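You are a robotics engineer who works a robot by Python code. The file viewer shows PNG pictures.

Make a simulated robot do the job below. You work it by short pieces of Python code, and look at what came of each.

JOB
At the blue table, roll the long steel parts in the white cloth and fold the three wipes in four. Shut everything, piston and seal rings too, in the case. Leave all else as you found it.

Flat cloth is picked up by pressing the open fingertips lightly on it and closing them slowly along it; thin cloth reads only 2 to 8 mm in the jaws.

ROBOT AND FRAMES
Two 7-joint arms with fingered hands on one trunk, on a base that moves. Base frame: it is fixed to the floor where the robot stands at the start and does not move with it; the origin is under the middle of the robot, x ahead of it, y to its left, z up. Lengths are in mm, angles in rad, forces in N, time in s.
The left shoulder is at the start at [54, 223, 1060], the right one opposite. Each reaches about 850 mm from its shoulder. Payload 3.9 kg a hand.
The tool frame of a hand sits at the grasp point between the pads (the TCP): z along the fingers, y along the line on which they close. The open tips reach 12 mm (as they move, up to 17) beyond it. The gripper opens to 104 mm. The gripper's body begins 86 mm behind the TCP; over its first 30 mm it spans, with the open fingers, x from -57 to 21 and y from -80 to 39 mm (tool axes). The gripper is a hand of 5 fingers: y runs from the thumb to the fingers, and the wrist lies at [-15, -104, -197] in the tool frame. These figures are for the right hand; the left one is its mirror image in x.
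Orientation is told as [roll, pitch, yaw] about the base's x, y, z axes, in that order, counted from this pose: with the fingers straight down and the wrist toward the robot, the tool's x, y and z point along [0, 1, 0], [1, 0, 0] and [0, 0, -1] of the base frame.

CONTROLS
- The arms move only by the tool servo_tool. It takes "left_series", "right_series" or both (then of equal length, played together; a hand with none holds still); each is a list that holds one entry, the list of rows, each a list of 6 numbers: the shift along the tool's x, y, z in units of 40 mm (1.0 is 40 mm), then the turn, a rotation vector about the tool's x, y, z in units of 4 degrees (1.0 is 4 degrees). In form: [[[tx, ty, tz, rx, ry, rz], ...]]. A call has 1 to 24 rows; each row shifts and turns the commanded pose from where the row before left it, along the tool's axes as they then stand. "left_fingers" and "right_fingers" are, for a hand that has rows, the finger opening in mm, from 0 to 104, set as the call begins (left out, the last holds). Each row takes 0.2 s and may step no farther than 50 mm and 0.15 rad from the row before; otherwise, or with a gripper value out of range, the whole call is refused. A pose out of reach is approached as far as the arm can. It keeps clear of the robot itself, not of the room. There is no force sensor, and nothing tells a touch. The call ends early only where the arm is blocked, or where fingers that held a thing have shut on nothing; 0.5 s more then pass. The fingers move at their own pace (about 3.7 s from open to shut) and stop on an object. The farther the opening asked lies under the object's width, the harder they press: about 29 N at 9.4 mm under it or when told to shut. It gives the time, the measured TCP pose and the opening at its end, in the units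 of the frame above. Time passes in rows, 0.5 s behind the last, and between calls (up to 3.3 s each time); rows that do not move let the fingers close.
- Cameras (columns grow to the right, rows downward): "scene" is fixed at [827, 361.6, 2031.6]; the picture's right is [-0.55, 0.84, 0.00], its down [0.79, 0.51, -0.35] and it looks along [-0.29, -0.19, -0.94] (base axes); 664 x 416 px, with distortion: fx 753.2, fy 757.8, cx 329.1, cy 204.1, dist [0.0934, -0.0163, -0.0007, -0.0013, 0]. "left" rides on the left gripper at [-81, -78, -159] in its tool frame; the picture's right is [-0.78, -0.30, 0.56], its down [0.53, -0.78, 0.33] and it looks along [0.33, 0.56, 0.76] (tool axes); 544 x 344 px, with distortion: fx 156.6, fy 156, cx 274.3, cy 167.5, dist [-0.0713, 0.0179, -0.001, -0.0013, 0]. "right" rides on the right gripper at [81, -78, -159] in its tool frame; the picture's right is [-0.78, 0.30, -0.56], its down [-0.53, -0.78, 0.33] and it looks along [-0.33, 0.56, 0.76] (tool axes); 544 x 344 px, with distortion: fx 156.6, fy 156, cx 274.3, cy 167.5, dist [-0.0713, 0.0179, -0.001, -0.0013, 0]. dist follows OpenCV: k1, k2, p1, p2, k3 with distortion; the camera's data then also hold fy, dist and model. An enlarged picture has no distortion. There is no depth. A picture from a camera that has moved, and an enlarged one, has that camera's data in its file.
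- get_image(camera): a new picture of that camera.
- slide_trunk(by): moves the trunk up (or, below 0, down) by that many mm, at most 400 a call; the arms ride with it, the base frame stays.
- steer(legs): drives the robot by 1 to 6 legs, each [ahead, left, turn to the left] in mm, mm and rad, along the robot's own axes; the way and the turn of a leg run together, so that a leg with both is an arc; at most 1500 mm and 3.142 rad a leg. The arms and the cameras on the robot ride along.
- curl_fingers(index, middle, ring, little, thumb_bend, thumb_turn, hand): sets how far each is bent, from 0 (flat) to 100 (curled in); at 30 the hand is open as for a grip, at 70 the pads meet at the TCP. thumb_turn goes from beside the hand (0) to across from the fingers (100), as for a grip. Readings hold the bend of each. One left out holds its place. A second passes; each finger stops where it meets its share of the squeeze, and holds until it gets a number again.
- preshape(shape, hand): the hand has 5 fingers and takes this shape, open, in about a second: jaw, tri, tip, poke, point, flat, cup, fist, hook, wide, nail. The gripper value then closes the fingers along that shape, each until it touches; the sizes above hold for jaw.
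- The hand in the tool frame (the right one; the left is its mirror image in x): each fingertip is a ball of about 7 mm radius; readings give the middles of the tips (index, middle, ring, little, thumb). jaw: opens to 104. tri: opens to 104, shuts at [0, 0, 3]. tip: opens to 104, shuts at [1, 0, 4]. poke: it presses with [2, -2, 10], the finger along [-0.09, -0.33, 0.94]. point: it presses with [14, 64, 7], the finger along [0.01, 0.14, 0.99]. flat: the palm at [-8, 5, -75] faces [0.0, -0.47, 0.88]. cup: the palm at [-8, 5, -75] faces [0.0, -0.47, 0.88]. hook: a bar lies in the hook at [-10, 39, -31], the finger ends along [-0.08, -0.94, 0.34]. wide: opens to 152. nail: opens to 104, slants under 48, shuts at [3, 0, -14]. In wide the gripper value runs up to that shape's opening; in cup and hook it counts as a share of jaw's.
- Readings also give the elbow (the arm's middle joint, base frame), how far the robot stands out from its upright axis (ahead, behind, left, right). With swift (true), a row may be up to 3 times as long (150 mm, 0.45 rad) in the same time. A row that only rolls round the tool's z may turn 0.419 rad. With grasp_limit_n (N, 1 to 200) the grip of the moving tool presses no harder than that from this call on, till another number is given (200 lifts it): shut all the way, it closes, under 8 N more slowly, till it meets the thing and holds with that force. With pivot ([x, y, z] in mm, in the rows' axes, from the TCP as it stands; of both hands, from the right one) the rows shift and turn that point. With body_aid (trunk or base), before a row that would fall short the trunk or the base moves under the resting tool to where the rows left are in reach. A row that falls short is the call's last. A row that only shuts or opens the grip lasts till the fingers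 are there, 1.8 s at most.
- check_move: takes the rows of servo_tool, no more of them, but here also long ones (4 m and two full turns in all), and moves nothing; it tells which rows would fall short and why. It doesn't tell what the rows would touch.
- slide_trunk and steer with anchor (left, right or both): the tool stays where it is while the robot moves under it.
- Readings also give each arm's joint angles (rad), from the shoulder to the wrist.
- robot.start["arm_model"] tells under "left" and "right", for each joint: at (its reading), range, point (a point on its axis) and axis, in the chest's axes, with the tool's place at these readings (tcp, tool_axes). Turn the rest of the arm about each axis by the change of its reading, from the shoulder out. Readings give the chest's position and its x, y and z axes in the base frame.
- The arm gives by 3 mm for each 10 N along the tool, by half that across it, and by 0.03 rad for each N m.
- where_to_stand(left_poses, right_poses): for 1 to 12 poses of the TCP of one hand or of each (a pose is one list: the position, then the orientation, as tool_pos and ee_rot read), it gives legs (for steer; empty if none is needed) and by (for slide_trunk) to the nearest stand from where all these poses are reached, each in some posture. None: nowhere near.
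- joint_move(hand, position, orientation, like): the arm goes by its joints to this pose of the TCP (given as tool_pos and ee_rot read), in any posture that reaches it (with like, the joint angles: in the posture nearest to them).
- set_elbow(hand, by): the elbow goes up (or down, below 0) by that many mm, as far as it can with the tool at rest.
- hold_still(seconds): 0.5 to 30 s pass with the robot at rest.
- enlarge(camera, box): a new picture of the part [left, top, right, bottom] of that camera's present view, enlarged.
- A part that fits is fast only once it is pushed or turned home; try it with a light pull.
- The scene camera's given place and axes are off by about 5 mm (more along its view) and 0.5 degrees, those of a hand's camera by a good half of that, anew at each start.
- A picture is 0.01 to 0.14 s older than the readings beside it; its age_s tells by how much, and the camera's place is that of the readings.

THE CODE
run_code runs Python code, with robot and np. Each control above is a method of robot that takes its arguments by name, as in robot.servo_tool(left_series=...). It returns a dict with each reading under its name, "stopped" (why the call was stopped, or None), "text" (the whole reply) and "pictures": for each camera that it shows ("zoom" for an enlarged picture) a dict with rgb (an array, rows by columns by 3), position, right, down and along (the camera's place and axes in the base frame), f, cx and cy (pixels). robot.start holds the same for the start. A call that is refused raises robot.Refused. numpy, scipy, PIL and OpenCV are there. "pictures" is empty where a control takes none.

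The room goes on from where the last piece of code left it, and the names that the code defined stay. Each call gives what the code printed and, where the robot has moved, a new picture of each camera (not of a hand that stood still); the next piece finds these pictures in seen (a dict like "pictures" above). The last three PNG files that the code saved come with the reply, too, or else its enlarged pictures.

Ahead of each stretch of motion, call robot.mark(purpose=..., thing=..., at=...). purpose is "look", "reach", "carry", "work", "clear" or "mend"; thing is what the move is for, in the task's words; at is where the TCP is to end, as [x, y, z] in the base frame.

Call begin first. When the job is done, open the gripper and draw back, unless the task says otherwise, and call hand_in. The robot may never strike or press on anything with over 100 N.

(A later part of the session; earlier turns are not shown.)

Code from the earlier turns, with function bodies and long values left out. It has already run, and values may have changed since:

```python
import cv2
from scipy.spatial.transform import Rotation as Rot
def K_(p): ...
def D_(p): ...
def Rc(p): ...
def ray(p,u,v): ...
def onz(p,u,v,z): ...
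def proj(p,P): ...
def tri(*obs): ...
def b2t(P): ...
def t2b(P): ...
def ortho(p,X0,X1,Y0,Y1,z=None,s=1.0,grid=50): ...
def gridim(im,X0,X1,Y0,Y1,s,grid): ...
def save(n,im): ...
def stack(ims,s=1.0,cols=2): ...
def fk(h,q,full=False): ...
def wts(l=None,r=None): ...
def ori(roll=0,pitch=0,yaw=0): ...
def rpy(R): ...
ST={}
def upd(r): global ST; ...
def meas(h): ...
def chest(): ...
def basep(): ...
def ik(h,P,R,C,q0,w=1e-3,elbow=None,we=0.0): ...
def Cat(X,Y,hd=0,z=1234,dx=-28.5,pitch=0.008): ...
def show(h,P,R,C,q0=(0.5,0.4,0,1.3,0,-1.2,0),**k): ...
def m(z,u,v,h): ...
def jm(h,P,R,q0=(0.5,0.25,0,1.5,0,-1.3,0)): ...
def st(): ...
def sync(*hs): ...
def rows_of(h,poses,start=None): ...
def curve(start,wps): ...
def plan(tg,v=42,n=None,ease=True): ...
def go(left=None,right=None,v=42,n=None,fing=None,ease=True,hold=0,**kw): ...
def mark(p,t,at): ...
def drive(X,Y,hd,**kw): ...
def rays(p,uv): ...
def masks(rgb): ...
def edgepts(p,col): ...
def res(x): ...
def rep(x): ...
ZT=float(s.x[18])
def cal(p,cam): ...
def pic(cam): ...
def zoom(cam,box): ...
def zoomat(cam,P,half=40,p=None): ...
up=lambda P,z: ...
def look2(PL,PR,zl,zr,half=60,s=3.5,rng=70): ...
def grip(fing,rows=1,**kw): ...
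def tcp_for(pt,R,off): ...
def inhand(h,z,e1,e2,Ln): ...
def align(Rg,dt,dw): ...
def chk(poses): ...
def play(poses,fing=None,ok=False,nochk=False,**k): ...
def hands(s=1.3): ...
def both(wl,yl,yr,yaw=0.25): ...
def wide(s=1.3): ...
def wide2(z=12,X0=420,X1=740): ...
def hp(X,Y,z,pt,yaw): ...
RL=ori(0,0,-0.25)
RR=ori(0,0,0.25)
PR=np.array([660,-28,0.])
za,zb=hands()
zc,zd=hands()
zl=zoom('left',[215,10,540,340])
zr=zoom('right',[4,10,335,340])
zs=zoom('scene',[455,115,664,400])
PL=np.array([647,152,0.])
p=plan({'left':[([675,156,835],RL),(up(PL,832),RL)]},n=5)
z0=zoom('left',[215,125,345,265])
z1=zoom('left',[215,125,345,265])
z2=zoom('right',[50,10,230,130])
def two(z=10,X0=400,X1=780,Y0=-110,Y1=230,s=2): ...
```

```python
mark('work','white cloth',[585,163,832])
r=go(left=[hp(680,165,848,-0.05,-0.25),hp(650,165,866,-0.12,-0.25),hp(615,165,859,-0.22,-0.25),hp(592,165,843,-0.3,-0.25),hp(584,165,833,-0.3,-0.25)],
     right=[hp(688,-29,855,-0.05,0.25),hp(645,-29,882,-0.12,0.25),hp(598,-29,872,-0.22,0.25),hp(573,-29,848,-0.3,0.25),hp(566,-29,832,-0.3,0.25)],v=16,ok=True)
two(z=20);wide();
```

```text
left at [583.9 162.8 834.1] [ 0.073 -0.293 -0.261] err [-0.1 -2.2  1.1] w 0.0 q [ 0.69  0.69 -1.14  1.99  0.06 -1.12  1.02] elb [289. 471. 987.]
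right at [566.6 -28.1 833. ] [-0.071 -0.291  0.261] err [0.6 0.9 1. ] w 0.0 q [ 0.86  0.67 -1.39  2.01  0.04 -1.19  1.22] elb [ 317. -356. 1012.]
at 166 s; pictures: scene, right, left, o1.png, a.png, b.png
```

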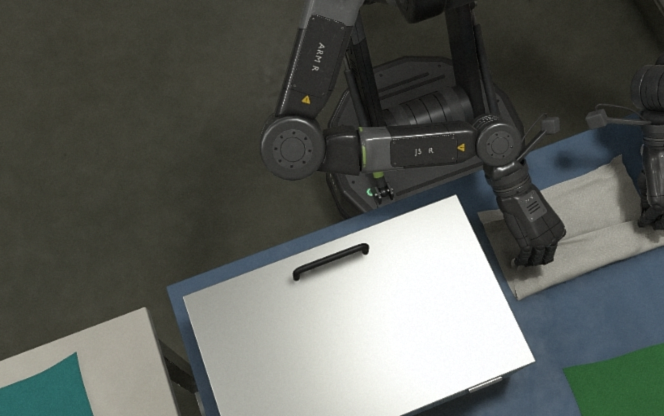

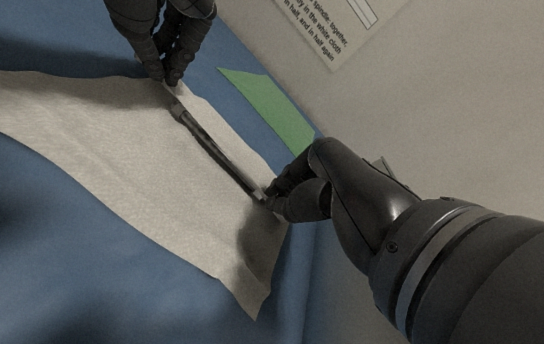

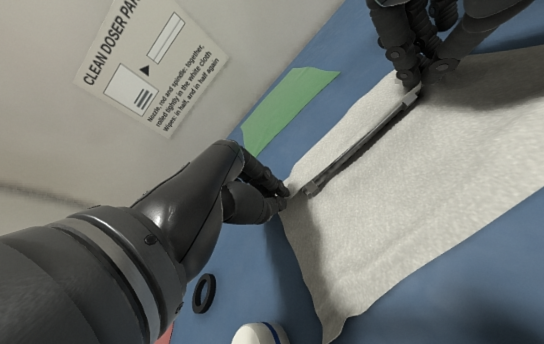

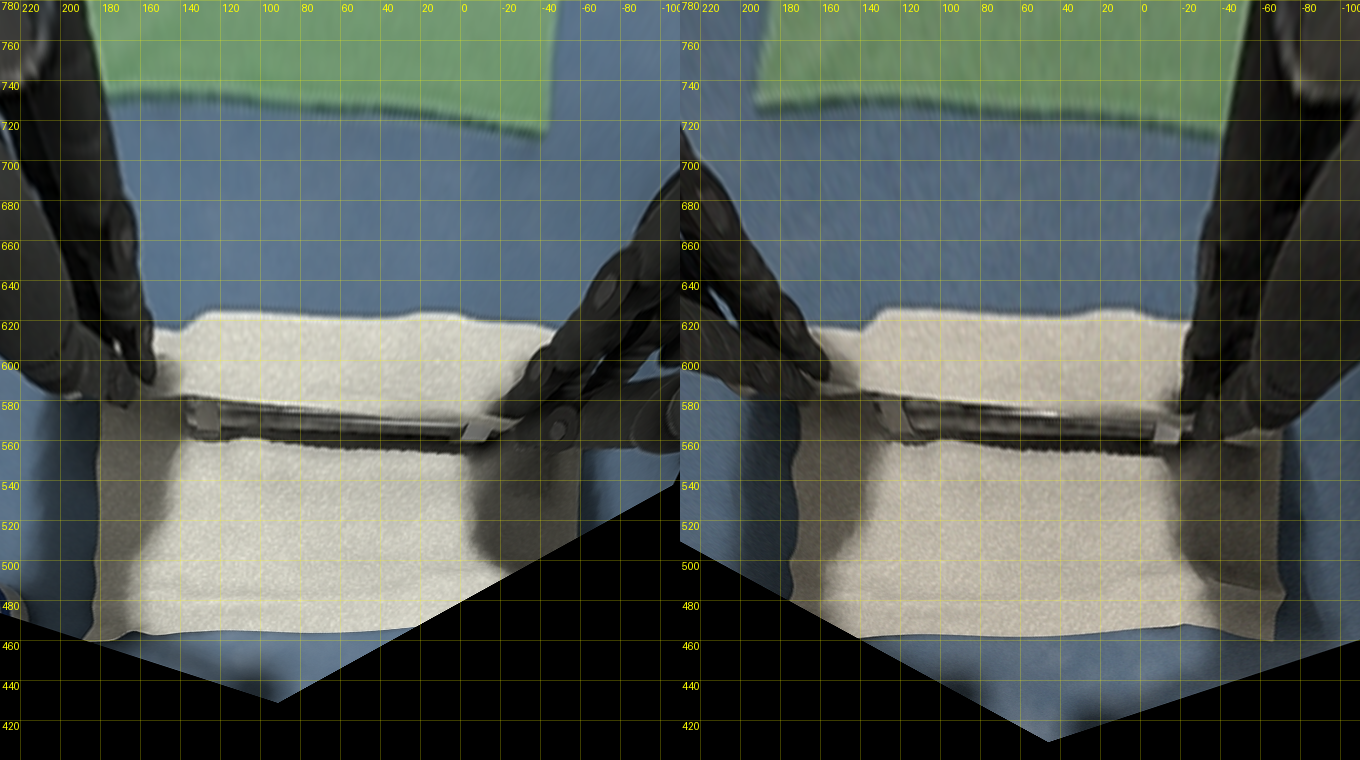

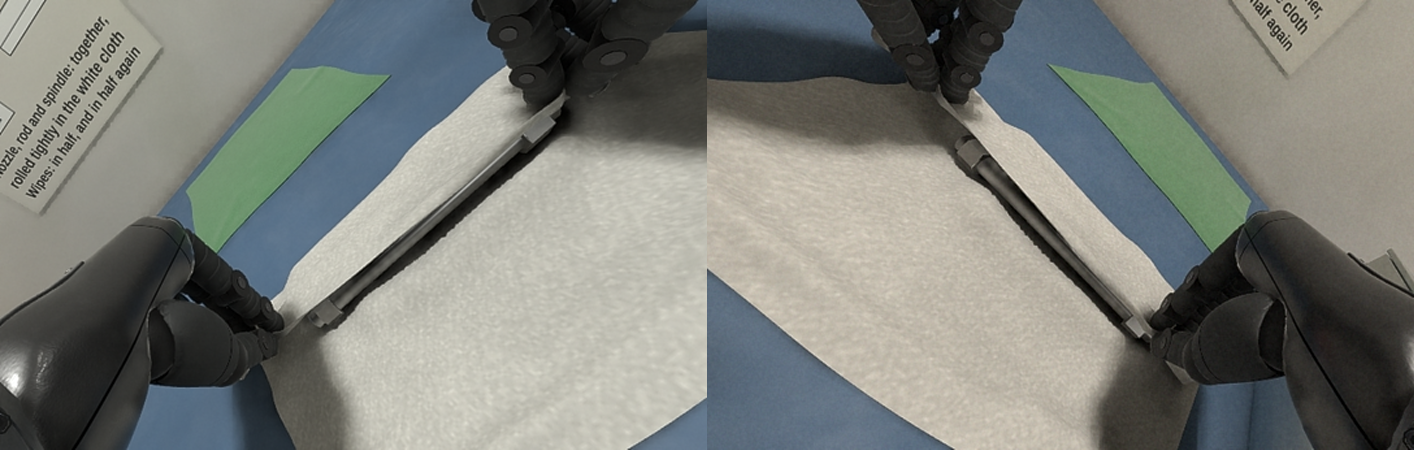

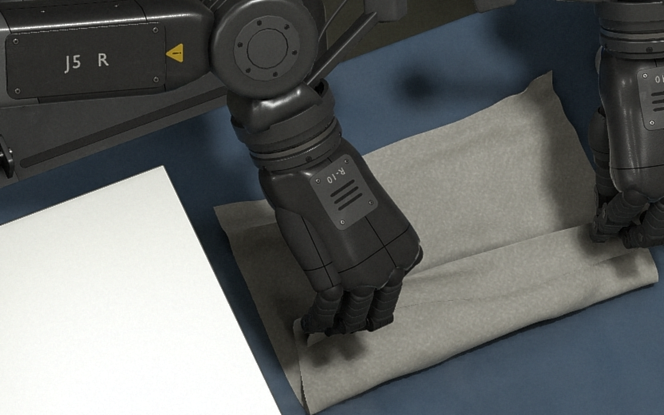

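```python
mark('work','white cloth',[564,165,816])
r=go(left=[hp(572,166,828,-0.25,-0.25),hp(563,166,815,-0.15,-0.25)],right=[hp(558,-30,827,-0.25,0.25),hp(552,-30,815,-0.15,0.25)],n=6,ok=True)
def side(s=1.3):
    za=zoom('left',[240,50,460,240]);zb=zoom('right',[84,50,304,240]);zs=zoom('scene',[465,135,664,310]);save('a',stack([za['rgb'],zb['rgb']],s,2));save('o1',ortho(zs,420,700,-110,220,z=ZT+15,s=2.6,grid=20));return za,zb,zs
side();
```

```text
left at [561.9 163.4 817.3] [ 0.031 -0.147 -0.252] err [-1.1 -2.6  2.3] w 0.0 q [ 0.72  0.69 -1.17  1.98  0.24 -1.17  1.  ] elb [293. 473. 994.]
right at [551.8 -28.6 816.8] [-0.035 -0.15   0.252] err [-0.2  1.4  1.8] w 0.0 q [ 0.89  0.66 -1.4   1.99  0.22 -1.2   1.18] elb [ 324. -355. 1018.]
at 168 s; pictures: scene, right, left, a.png, o1.png
```

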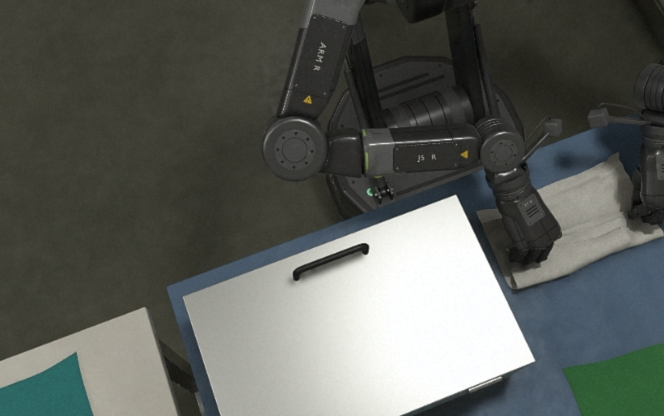

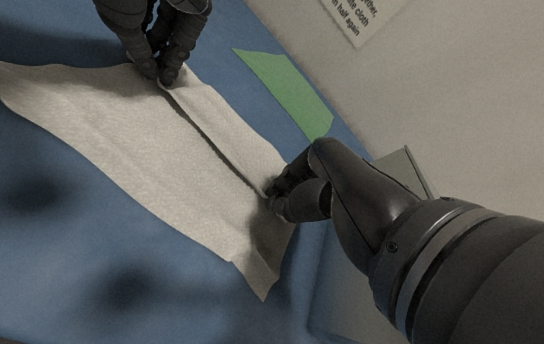

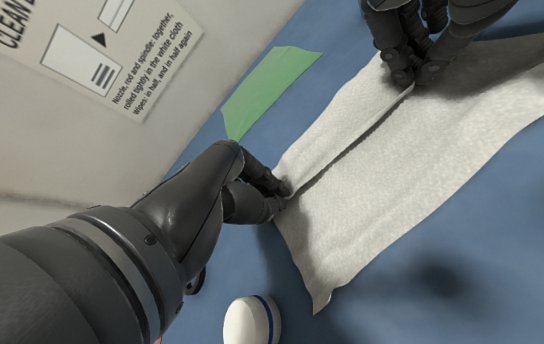

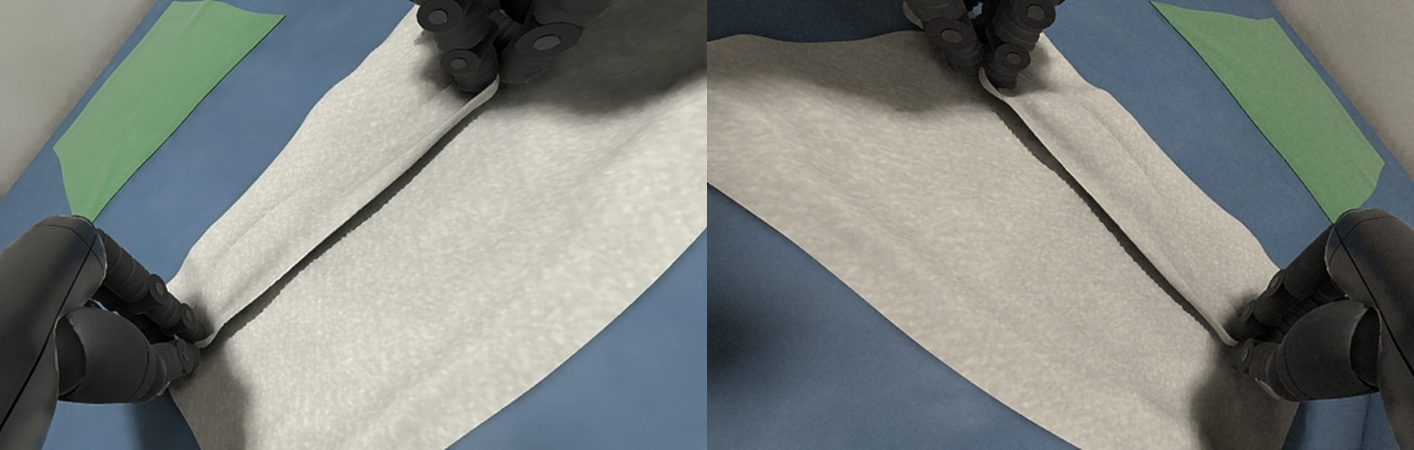

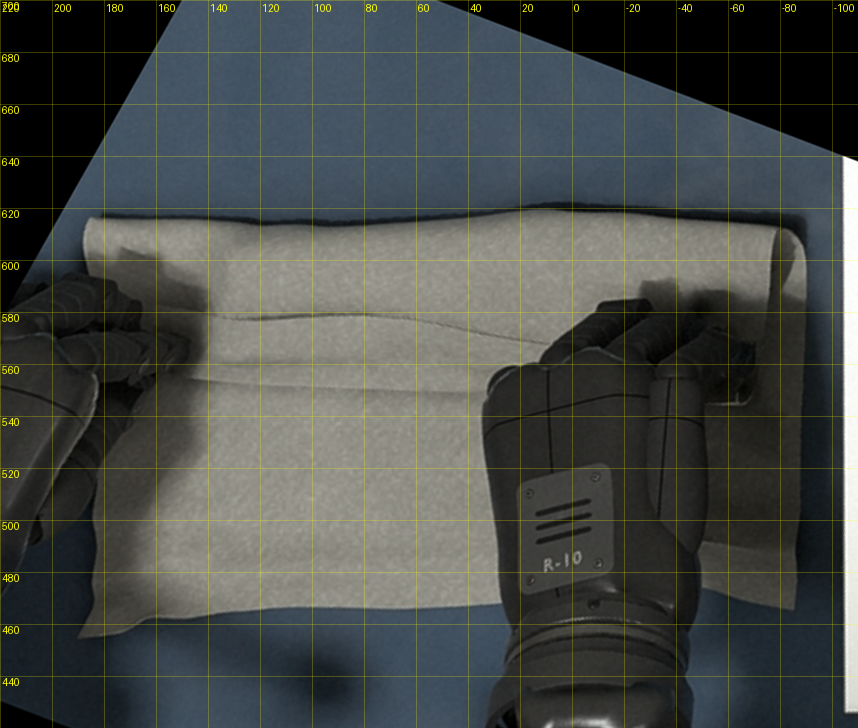

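```python
mark('clear','white cloth',[560,175,870])
r=grip({'left':22,'right':22})
r=go(left=[hp(552,166,822,-0.15,-0.25),hp(548,168,845,-0.15,-0.25),hp(570,175,880,-0.2,-0.25)],right=[hp(541,-30,822,-0.15,0.25),hp(538,-30,845,-0.15,0.25),hp(570,-30,880,-0.2,0.25)],v=25)
side();
```

```text
left at [562.1 165.1 815.9] [ 0.035 -0.143 -0.252] err [-0.9 -0.9  0.9] w 22.7 q [ 0.72  0.7  -1.17  1.98  0.24 -1.17  0.99] elb [293. 473. 994.]
right at [552.2 -29.7 814.9] [-0.038 -0.145  0.252] err [ 0.2  0.3 -0.1] w 25.9 q [ 0.89  0.66 -1.4   1.99  0.22 -1.2   1.18] elb [ 324. -355. 1018.]
left at [569.4 174.  880.7] [ 0.047 -0.194 -0.254] err [-0.6 -1.   0.7] w 22.7 q [ 0.8   0.74 -1.1   2.1   0.32 -1.26  0.96] elb [ 301.  484. 1015.]
right at [570.2 -29.5 880.3] [-0.045 -0.192  0.254] err [0.2 0.5 0.3] w 21.9 q [ 1.    0.67 -1.34  2.06  0.32 -1.28  1.13] elb [ 340. -358. 1043.]
at 171 s; pictures: scene, right, left, a.png, o1.png
```

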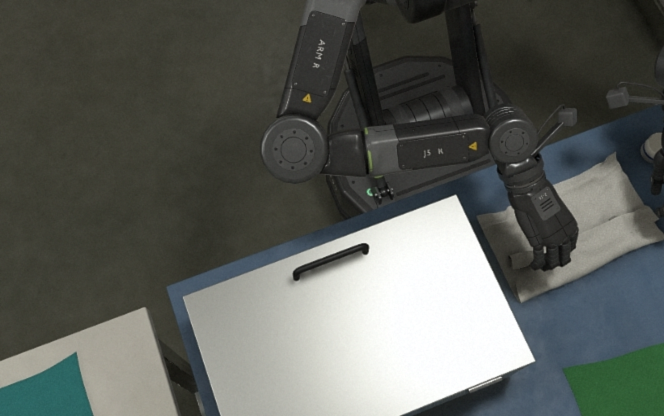

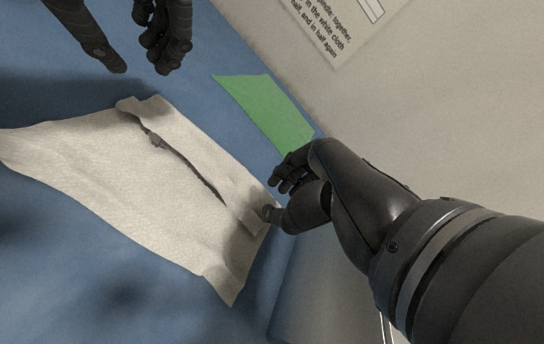

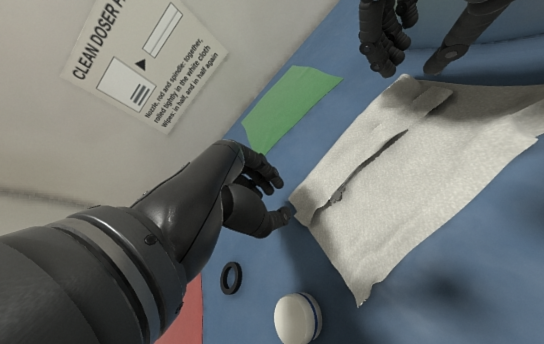

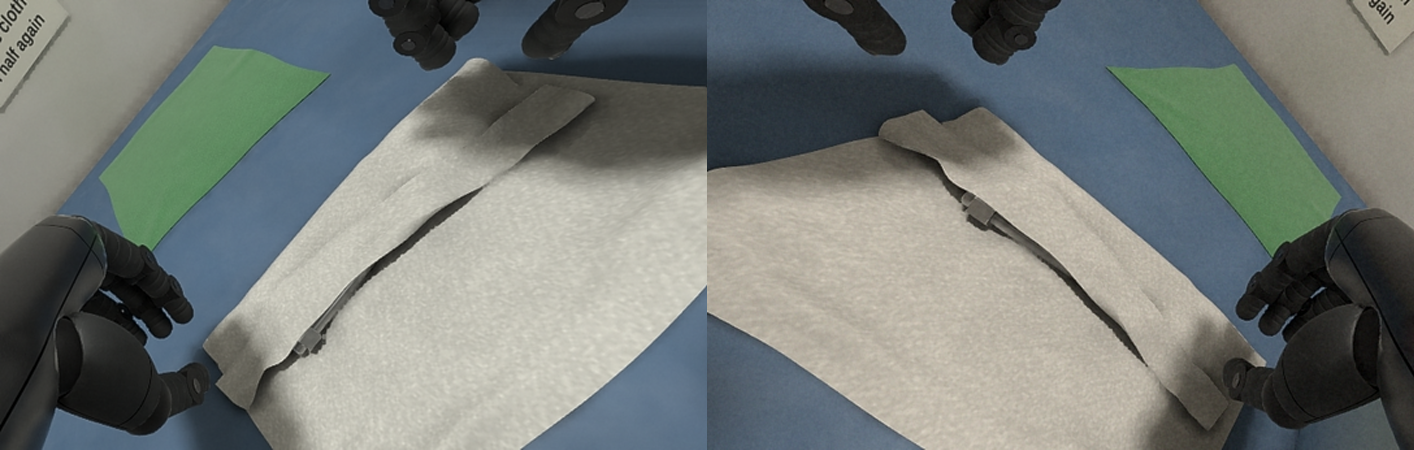

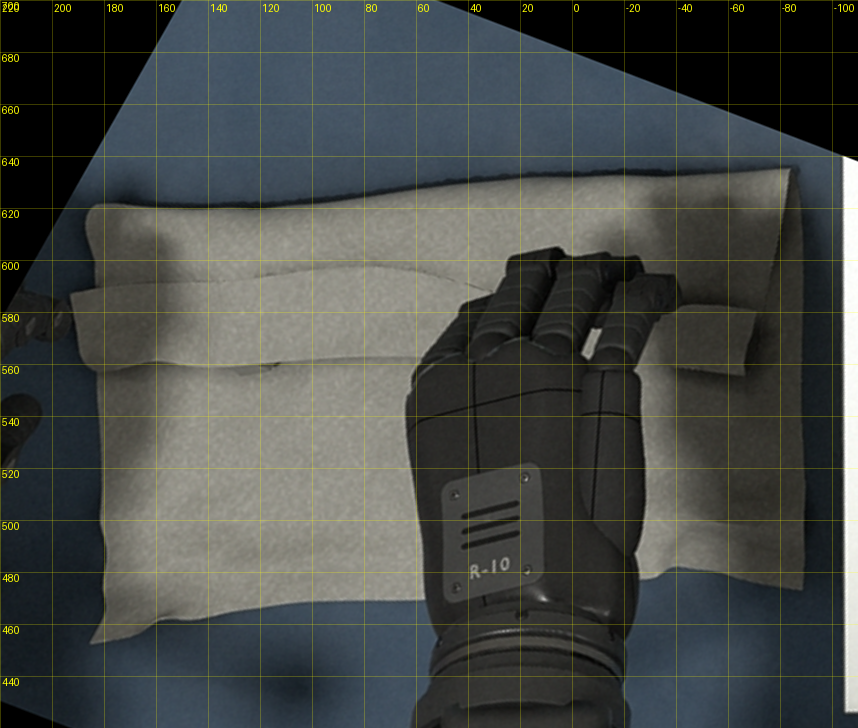

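```python
import matplotlib;matplotlib.use('Agg');import matplotlib.pyplot as plt
def hmap(ps,X0,X1,Y0,Y1,z0=-4,z1=50,dz=1.0,s=1.5,sig=4):
    zs=np.arange(z0,z1+.01,dz);best=None;sc=[]
    for z in zs:
        g=[]
        for p in ps:
            a=ortho(p,X0,X1,Y0,Y1,z=ZT+z,s=s,grid=0).astype(np.float32).mean(2);v=(a>0).astype(np.float32)
            a=np.log(a+5);a=cv2.GaussianBlur(a,(0,0),0.8)-cv2.GaussianBlur(a,(0,0),3);a=np.tanh(a/0.03)*cv2.erode(v,np.ones((13,13)));g.append(a)
        t=0;n=0
        for i in range(len(g)):
            for j in range(i):
                G=lambda x:cv2.GaussianBlur(x,(0,0),sig)
                t=t+G(g[i]*g[j])/np.sqrt(G(g[i]**2)*G(g[j]**2)+1e-4);n+=1
        sc.append(t/n)
    sc=np.array(sc);return zs[sc.argmax(0)],sc.max(0)
def showh(H,Q,X0,X1,Y0,Y1,name='h',th=0.35,vmax=40):
    f=plt.figure(figsize=(11,11*(X1-X0)/(Y1-Y0)*0.85+0.6));plt.imshow(np.where(Q>th,H,np.nan),extent=[Y1,Y0,X0,X1],cmap='turbo',vmin=-2,vmax=vmax);plt.colorbar();plt.grid(alpha=.3);plt.tight_layout();plt.savefig(name+'.png',dpi=85);plt.close(f)
zl=zoomat('left',[585,55,815],62);zr=zoomat('right',[585,55,815],62)
H,Q=hmap([zl,zr],500,660,-70,180);showh(H,Q,500,660,-70,180)
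for Y in(130,90,50,10,-20):
    j=int((180-Y)*1.5);print(Y,[int(np.median(H[int((660-X)*1.5),j-6:j+6])) for X in range(540,640,5)])
```

```text
Traceback (most recent call last):
  File "code80", line 2, in <module>
    import matplotlib;matplotlib.use('Agg');import matplotlib.pyplot as plt
    ^^^^^^^^^^^^^^^^^
ModuleNotFoundError: No module named 'matplotlib'
at 171 s; pictures: none, as the robot has not moved
```

```python
def hmap(ps,X0,X1,Y0,Y1,z0=-4,z1=50,dz=1.0,s=1.5,sig=4):
    zs=np.arange(z0,z1+.01,dz);sc=[];G=lambda x:cv2.GaussianBlur(x,(0,0),sig)
    for z in zs:
        g=[]
        for p in ps:
            a=ortho(p,X0,X1,Y0,Y1,z=ZT+z,s=s,grid=0).astype(np.float32).mean(2);v=(a>0).astype(np.float32)
            a=np.log(a+5);a=cv2.GaussianBlur(a,(0,0),0.8)-cv2.GaussianBlur(a,(0,0),3);g.append(np.tanh(a/0.03)*cv2.erode(v,np.ones((13,13))))
        t=0;n=0
        for i in range(len(g)):
            for j in range(i): t=t+G(g[i]*g[j])/np.sqrt(G(g[i]**2)*G(g[j]**2)+1e-4);n+=1
        sc.append(t/n)
    sc=np.array(sc);return zs[sc.argmax(0)],sc.max(0)
def showh(H,Q,X0,X1,Y0,Y1,name='h',th=0.35,vmax=40,k=2):
    c=cv2.applyColorMap(np.clip(H/vmax*255,0,255).astype(np.uint8),cv2.COLORMAP_TURBO)[...,::-1].copy();c[Q<th]=0
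    c=cv2.resize(c,None,fx=k,fy=k,interpolation=cv2.INTER_NEAREST);im=gridim(c,X0,X1,Y0,Y1,c.shape[0]/(X1-X0),20)
    bar=cv2.applyColorMap(np.tile(np.linspace(255,0,c.shape[0]).astype(np.uint8)[:,None],(1,30)),cv2.COLORMAP_TURBO)[...,::-1].copy()
    for v in range(0,int(vmax),5): cv2.putText(bar,str(v),(3,int(c.shape[0]*(1-v/vmax))-2),0,0.45,(255,255,255))
    save(name,np.hstack([im,bar]))
def prof(H,X0,X1,Y0,Y1,Ys,Xs):
    s=H.shape[0]/(X1-X0);print('X  ',list(Xs))
    for Y in Ys:
        j=int((Y1-Y)*s);print(Y,[int(np.median(H[int((X1-X)*s),max(0,j-6):j+6])) for X in Xs])
zl=zoomat('left',[585,55,815],62);zr=zoomat('right',[585,55,815],62)
H,Q=hmap([zl,zr],500,660,-70,180);showh(H,Q,500,660,-70,180);prof(H,500,660,-70,180,(130,90,50,10,-20),range(540,640,5))
```

```text
X   [540, 545, 550, 555, 560, 565, 570, 575, 580, 585, 590, 595, 600, 605, 610, 615, 620, 625, 630, 635]
130 [50, 49, 38, 33, 25, 21, 12, 32, 50, 49, 45, 42, 39, 35, 31, 26, 22, 43, 24, 22]
90 [39, 31, 25, 26, 32, 11, 20, 21, 8, 50, 50, 48, 45, 41, 35, 31, 1, 21, 20, 14]
50 [38, 28, 46, 38, 2, 17, 8, 0, -4, 1, 50, 50, 46, 43, 39, 35, 30, 25, 21, 13]
10 [30, 23, 13, 1, -1, 3, 0, -4, 0, 21, 13, 28, 49, 46, 42, 37, -3, 27, 23, 15]
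-20 [17, 13, 15, -1, -3, -4, 34, 12, 12, 18, 12, 18, 18, 17, 30, 26, 20, 16, 22, 47]
at 171 s; pictures: h.png
```

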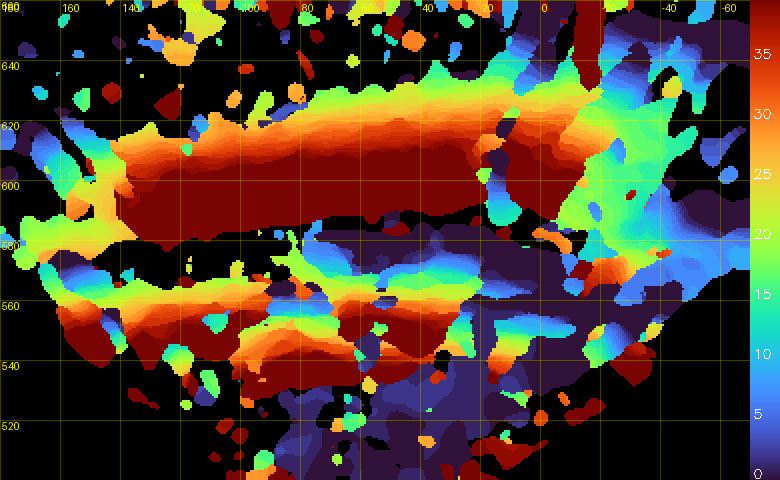

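```python
zs=zoomat('scene',[585,100,815],36)
H,Q=hmap([zl,zs],500,660,40,190,z1=36,s=2,sig=6);prof(H,500,660,40,190,(160,130,110,90,70),range(540,640,5));showh(H,Q,500,660,40,190,th=0.25)
save('a',stack([zl['rgb'],zr['rgb']],1.4,2))
```

```text
X   [540, 545, 550, 555, 560, 565, 570, 575, 580, 585, 590, 595, 600, 605, 610, 615, 620, 625, 630, 635]
160 [35, 27, 21, 31, 13, 14, 14, 4, 4, 5, 7, 8, 11, 13, 14, 9, 9, 9, 11, 4]
130 [-1, -1, 0, 0, 16, 17, 19, 20, 21, 21, 22, 22, 22, 22, 22, 12, 12, 5, 3, -4]
110 [1, 1, 2, 22, 17, 17, 19, 19, 21, 22, 23, 24, 2, 23, 22, 13, 13, 7, 6, -4]
90 [19, 2, 2, 6, 18, 19, 18, 17, 17, 18, 18, 18, 18, 9, 22, 16, 14, 14, 6, -4]
70 [24, 24, 18, 10, 10, 6, 17, 16, 16, 16, 17, 16, 16, 25, 20, 11, 14, 13, 6, 5]
at 171 s; pictures: h.png, a.png
```

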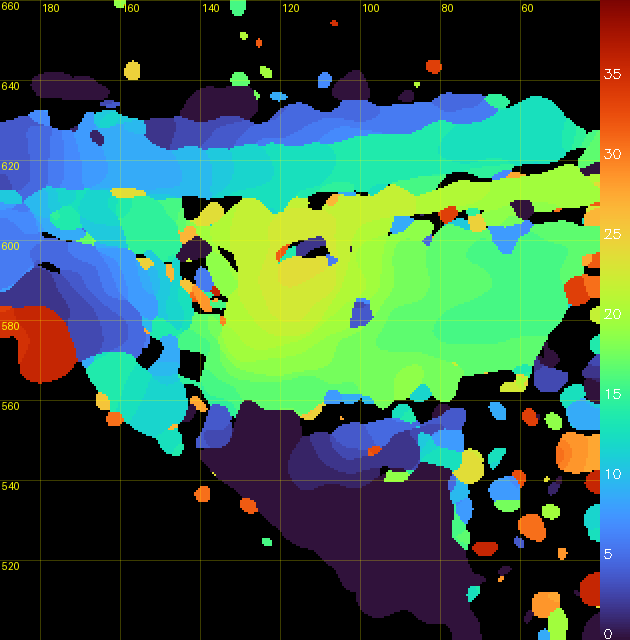

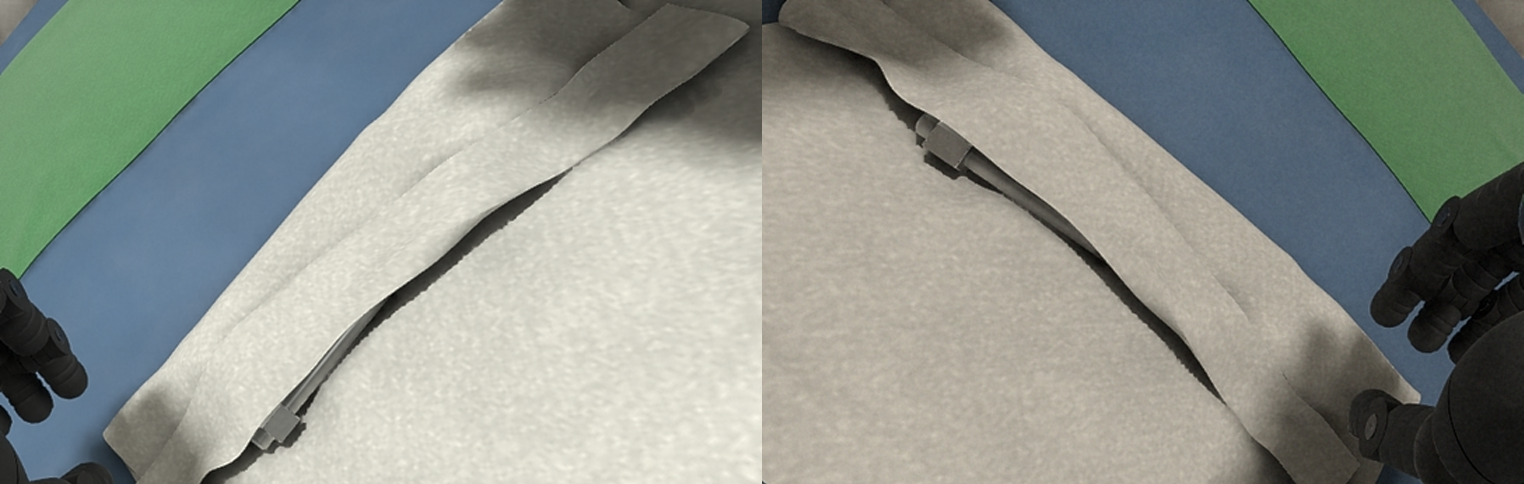

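```python
mark('reach','white cloth roll',[570,175,880])
r=upd(robot.preshape(shape='flat',hand='left'));r=upd(robot.preshape(shape='flat',hand='right'))
print(ST['left_fingertips'],ST['right_fingertips'],ST['right_bend']);st()
za=zoom('left',[170,60,400,260]);zb=zoom('right',[144,60,374,260]);save('a',stack([za['rgb'],zb['rgb']],1.3,2))
```

```text
[[-10.3, 95.6, -24.6], [11.4, 105.8, -18.8], [33.3, 96.9, -24.4], [54.9, 74.3, -36.6], [-41.4, 56.0, -47.4]] [[11.7, 93.5, -21.7], [-11.1, 99.1, -12.1], [-31.7, 94.9, -21.7], [-54.2, 69.1, -29.5], [45.8, 54.3, -45.7]] [3.0, 5.0, 3.0, 12.0, 34.0, 18.0]
left [569.1 174.1 880.4] [ 0.047 -0.194 -0.254] w 96.1 q [ 0.8   0.74 -1.1   2.1   0.32 -1.26  0.96] elb [ 301.  484. 1015.]
right [570.2 -29.9 880.3] [-0.045 -0.194  0.254] w 96.1 q [ 1.    0.68 -1.34  2.06  0.32 -1.28  1.13] elb [ 339. -359. 1043.]
base [98.911 53.834 -0.004] chest [  78.   55. 1192.] out [580.0, 360.0, 500.0, 480.0] t 173.2 stopped None
at 173 s; pictures: scene, right, left, a.png
```

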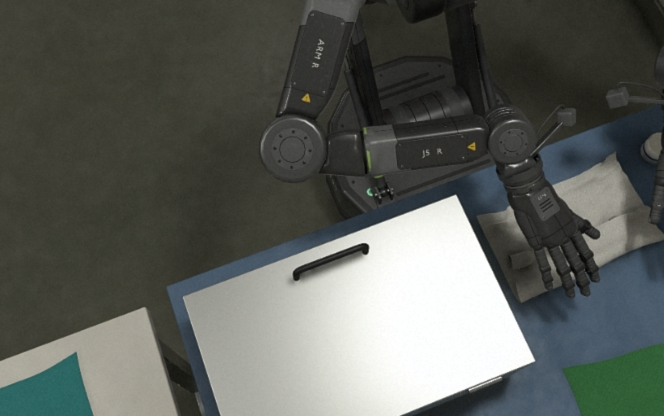

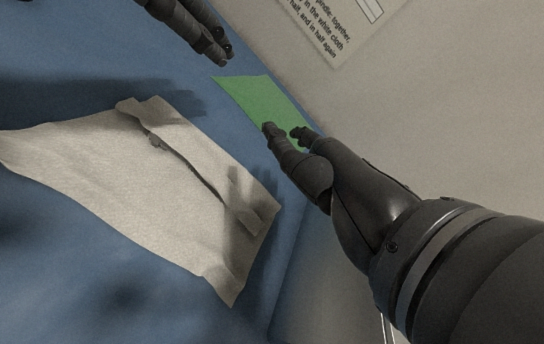

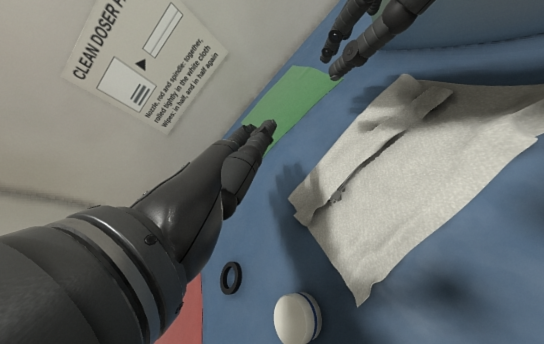

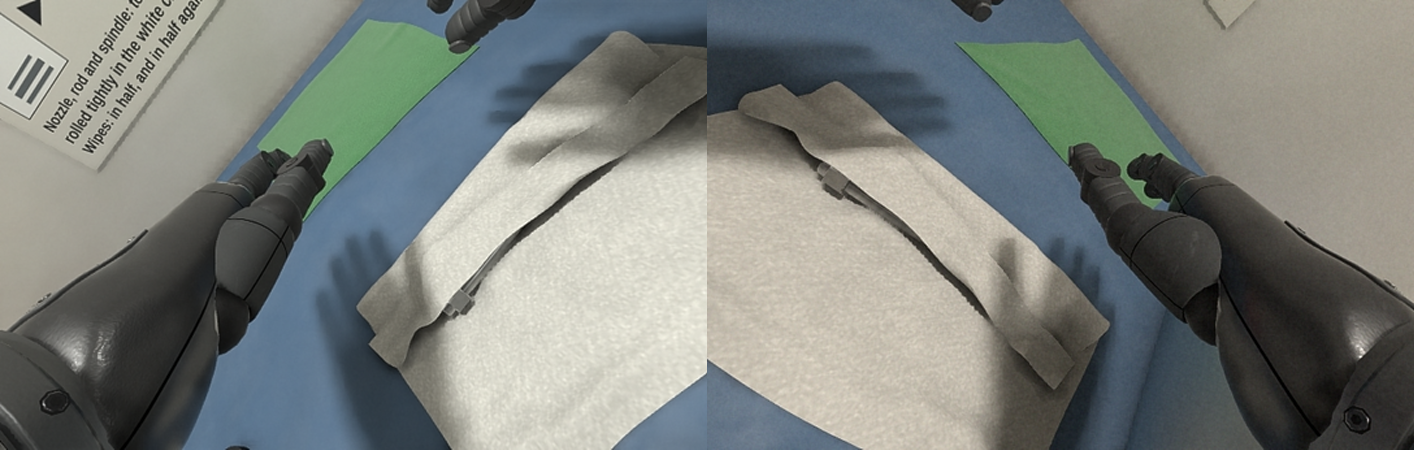

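```python
sync()
nF=np.array([0,-0.47,0.88]);nF/=np.linalg.norm(nF);tF=np.array([0,nF[2],-nF[1]])
AL=0.08;YW=0.27
def flatpose(h,Xtip,Xc,zc,Yc=49,half=70,al=None):
    "middle fingertip at Xtip; the finger plane's underside passes z=zc at X=Xc"
    al=AL if al is None else al;sg=1 if h=='left' else -1
    R=Rot.from_euler('y',al).as_matrix()@ori(0,-0.49,-sg*YW)
    tip=R@np.array([sg*11.4,105.8,-18.8])
    zt=zc+8.0-(Xtip-Xc)*np.tan(al)
    return (np.array([Xtip-tip[0],Yc+sg*half,zt-tip[2]]),R)
for h in('left','right'):
    P,R=flatpose(h,690,606,835);sg=1 if h=='left' else -1
    print(P.round(),[(P+R@(np.array(t)*[sg,1,1])).round() for t in[[-10.3,95.6,-24.6],[11.4,105.8,-18.8],[33.3,96.9,-24.4],[54.9,74.3,-36.6],[-41.4,56,-47.4],[-81,-78,-159],[15,-104,-197]]])
mark('reach','white cloth roll',flatpose('left',695,606,831)[0])
r=go(left=[flatpose('left',705,606,860),flatpose('left',695,606,831)],right=[flatpose('right',705,610,860),flatpose('right',695,610,831)],v=25)
def rollview():
    za=zoom('left',[200,90,420,280]);zb=zoom('right',[124,90,344,280]);zs=zoom('scene',[455,125,664,320]);save('a',stack([za['rgb'],zb['rgb']],1.3,2));save('o1',ortho(zs,380,700,-110,220,z=ZT+15,s=2.4,grid=20));return za,zb,zs
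rollview();print(ST['left_fingertips'],ST['right_fingertips'])
```

```text
[600. 119. 777.] [array([673.,  90., 838.]), array([690., 107., 836.]), array([686., 131., 837.]), array([667., 159., 839.]), array([621.,  72., 844.]), array([449.,  79., 893.]), array([437., 183., 915.])]
[600. -21. 777.] [array([673.,   8., 838.]), array([690.,  -9., 836.]), array([686., -33., 837.]), array([667., -61., 839.]), array([621.,  26., 844.]), array([449.,  19., 893.]), array([437., -85., 915.])]
left at [605.  119.1 772.4] [-0.021 -0.412 -0.257] err [-0.4  0.1 -0. ] w 96.1 q [ 0.56  0.55 -1.13  1.74 -0.22 -0.83  1.17] elb [272. 432. 947.]
right at [605.4 -21.  772.8] [ 0.017 -0.414  0.263] err [-0.1 -0.   0. ] w 96.1 q [ 0.72  0.62 -1.34  1.74 -0.22 -0.84  1.36] elb [ 297. -342.  979.]
[[-10.3, 95.6, -24.6], [11.4, 105.8, -18.8], [33.3, 96.9, -24.4], [54.9, 74.3, -36.6], [-39.7, 56.7, -46.7]] [[12.1, 95.9, -25.7], [-10.7, 105.9, -20.4], [-31.9, 96.7, -23.3], [-54.8, 76.1, -35.5], [40.2, 57.3, -46.8]]
at 175 s; pictures: scene, right, left, a.png, o1.png
```

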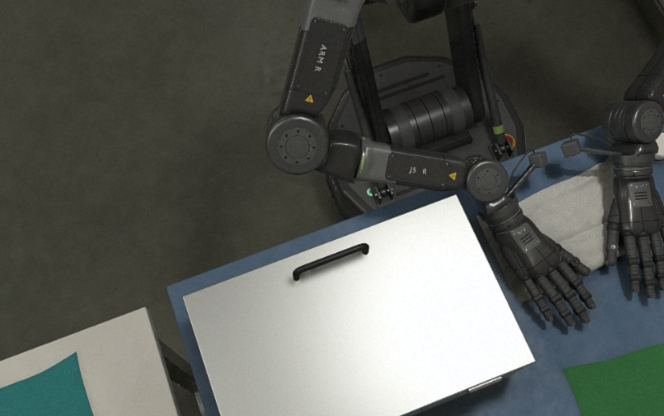

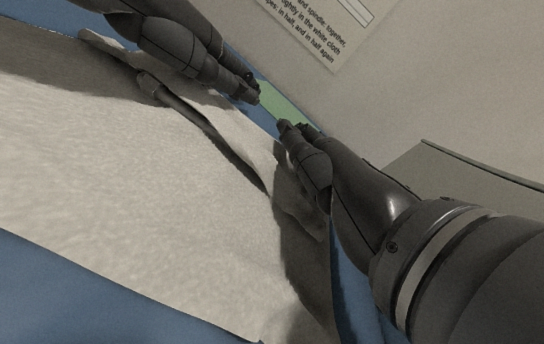

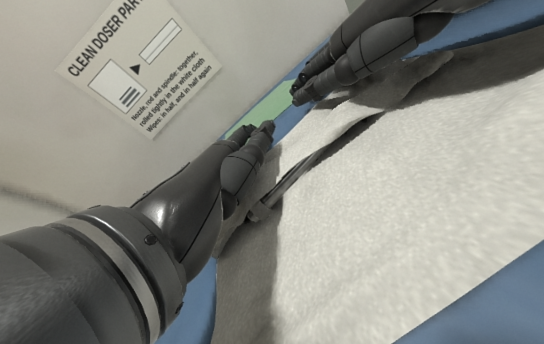

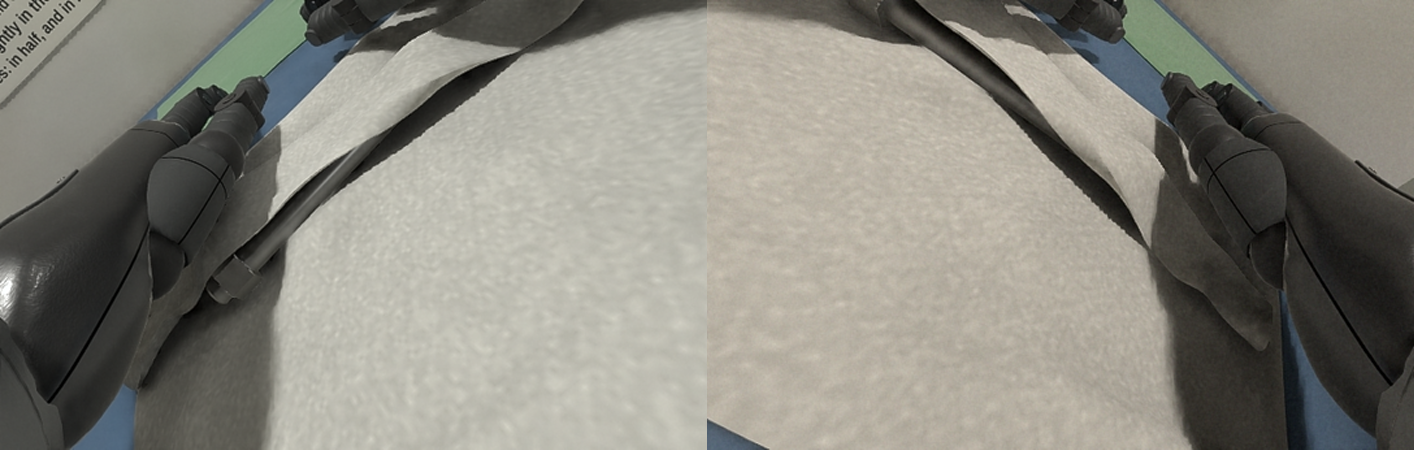

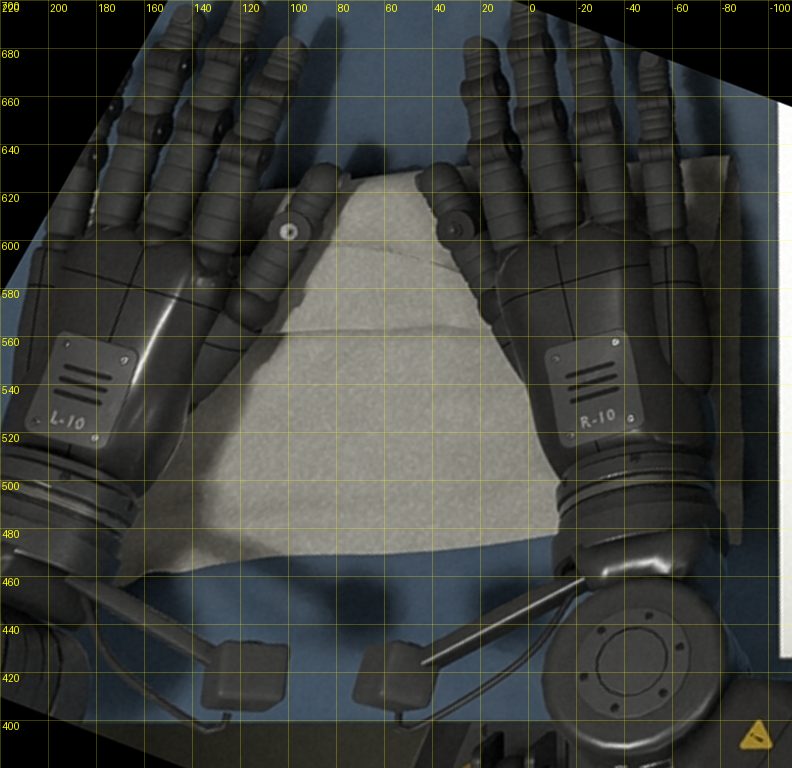

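```python
mark('work','white cloth roll',flatpose('left',660,602,820)[0])
r=go(left=[flatpose('left',682,604,823),flatpose('left',660,600,820)],right=[flatpose('right',686,612,821),flatpose('right',662,608,817)],n=6)
rollview();print(ST['left_fingertips'],ST['right_fingertips'])
```

```text
left at [570.  119.2 763.8] [-0.021 -0.412 -0.257] err [-0.5  0.2  0. ] w 96.1 q [ 0.49  0.58 -1.15  1.82 -0.3  -0.87  1.22] elb [251. 440. 940.]
right at [572.5 -21.  761.1] [ 0.017 -0.415  0.263] err [-0.  -0.  -0.2] w 96.1 q [ 0.63  0.64 -1.34  1.81 -0.31 -0.88  1.39] elb [ 276. -348.  969.]
[[-10.3, 95.6, -24.6], [11.4, 105.8, -18.8], [33.3, 96.9, -24.4], [54.9, 74.3, -36.6], [-39.7, 56.7, -46.7]] [[12.1, 95.9, -25.7], [-10.7, 105.9, -20.4], [-31.9, 96.7, -23.3], [-54.8, 76.1, -35.5], [41.4, 56.1, -46.8]]
at 177 s; pictures: scene, right, left, a.png, o1.png
```

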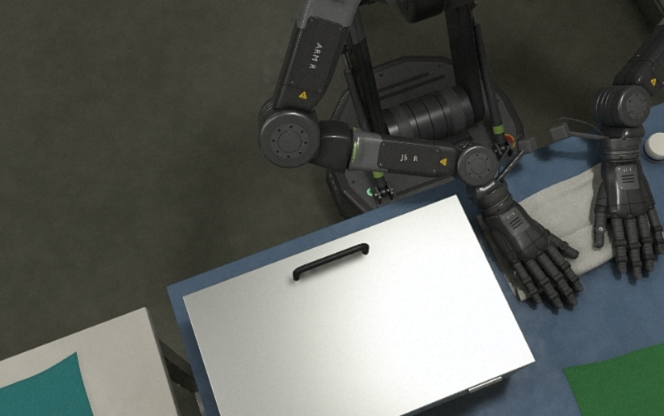

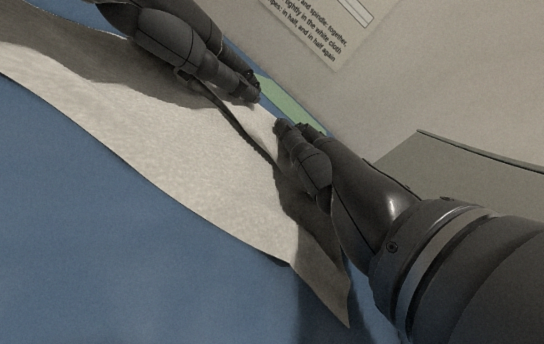

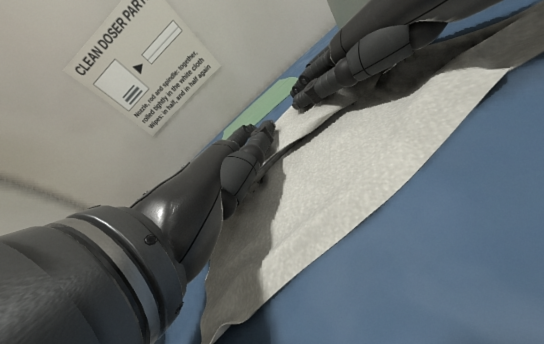

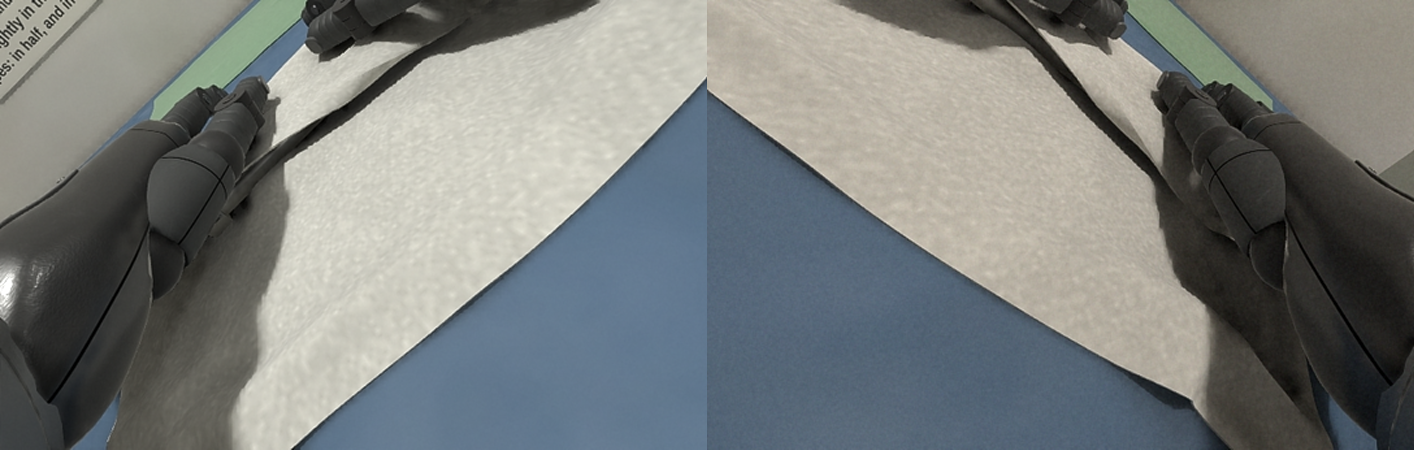

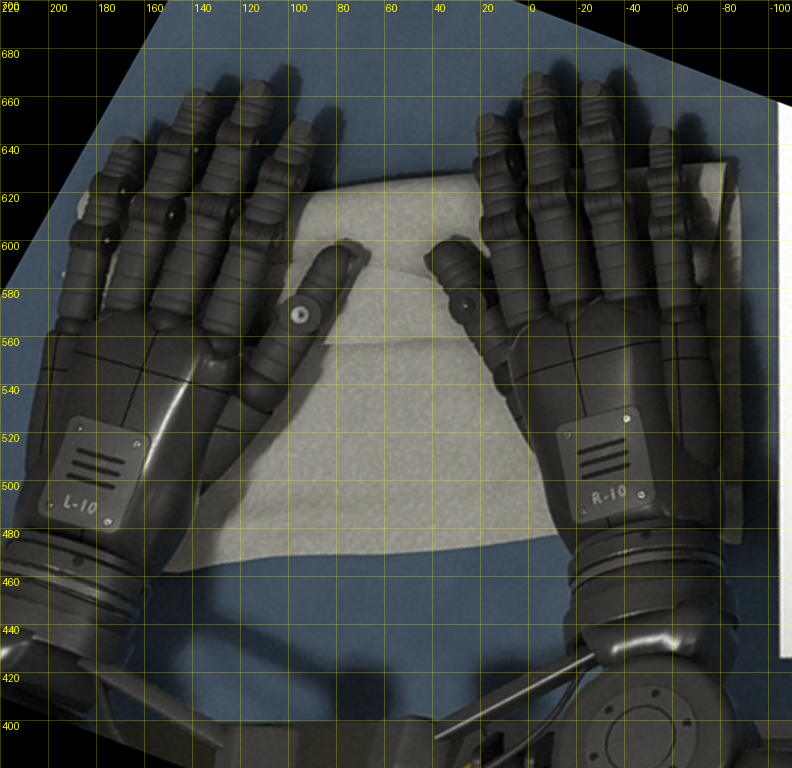

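```python
r=go(left=[flatpose('left',654,599,816.5),flatpose('left',635,592,816)],right=[flatpose('right',656,607,813.5),flatpose('right',637,600,813)],n=5)
rollview();print(ST['left_fingertips'],ST['right_fingertips'])
```

```text
left at [545.4 119.  762.5] [-0.021 -0.415 -0.257] err [-0.1 -0.   1.4] w 96.1 q [ 0.43  0.59 -1.14  1.88 -0.35 -0.91  1.23] elb [236. 445. 935.]
right at [547.5 -21.4 759.8] [ 0.021 -0.417  0.261] err [-0.  -0.4  1.2] w 0.0 q [ 0.59  0.66 -1.35  1.88 -0.36 -0.92  1.42] elb [ 264. -356.  966.]
[[-10.3, 95.6, -24.6], [11.6, 105.7, -18.5], [33.3, 96.9, -24.4], [54.9, 74.3, -36.6], [-39.7, 56.7, -46.7]] [[12.6, 97.4, -27.0], [-10.7, 105.9, -20.4], [-31.9, 96.7, -23.3], [-54.8, 76.1, -35.5], [41.4, 56.1, -46.8]]
at 178 s; pictures: scene, right, left, a.png, o1.png
```

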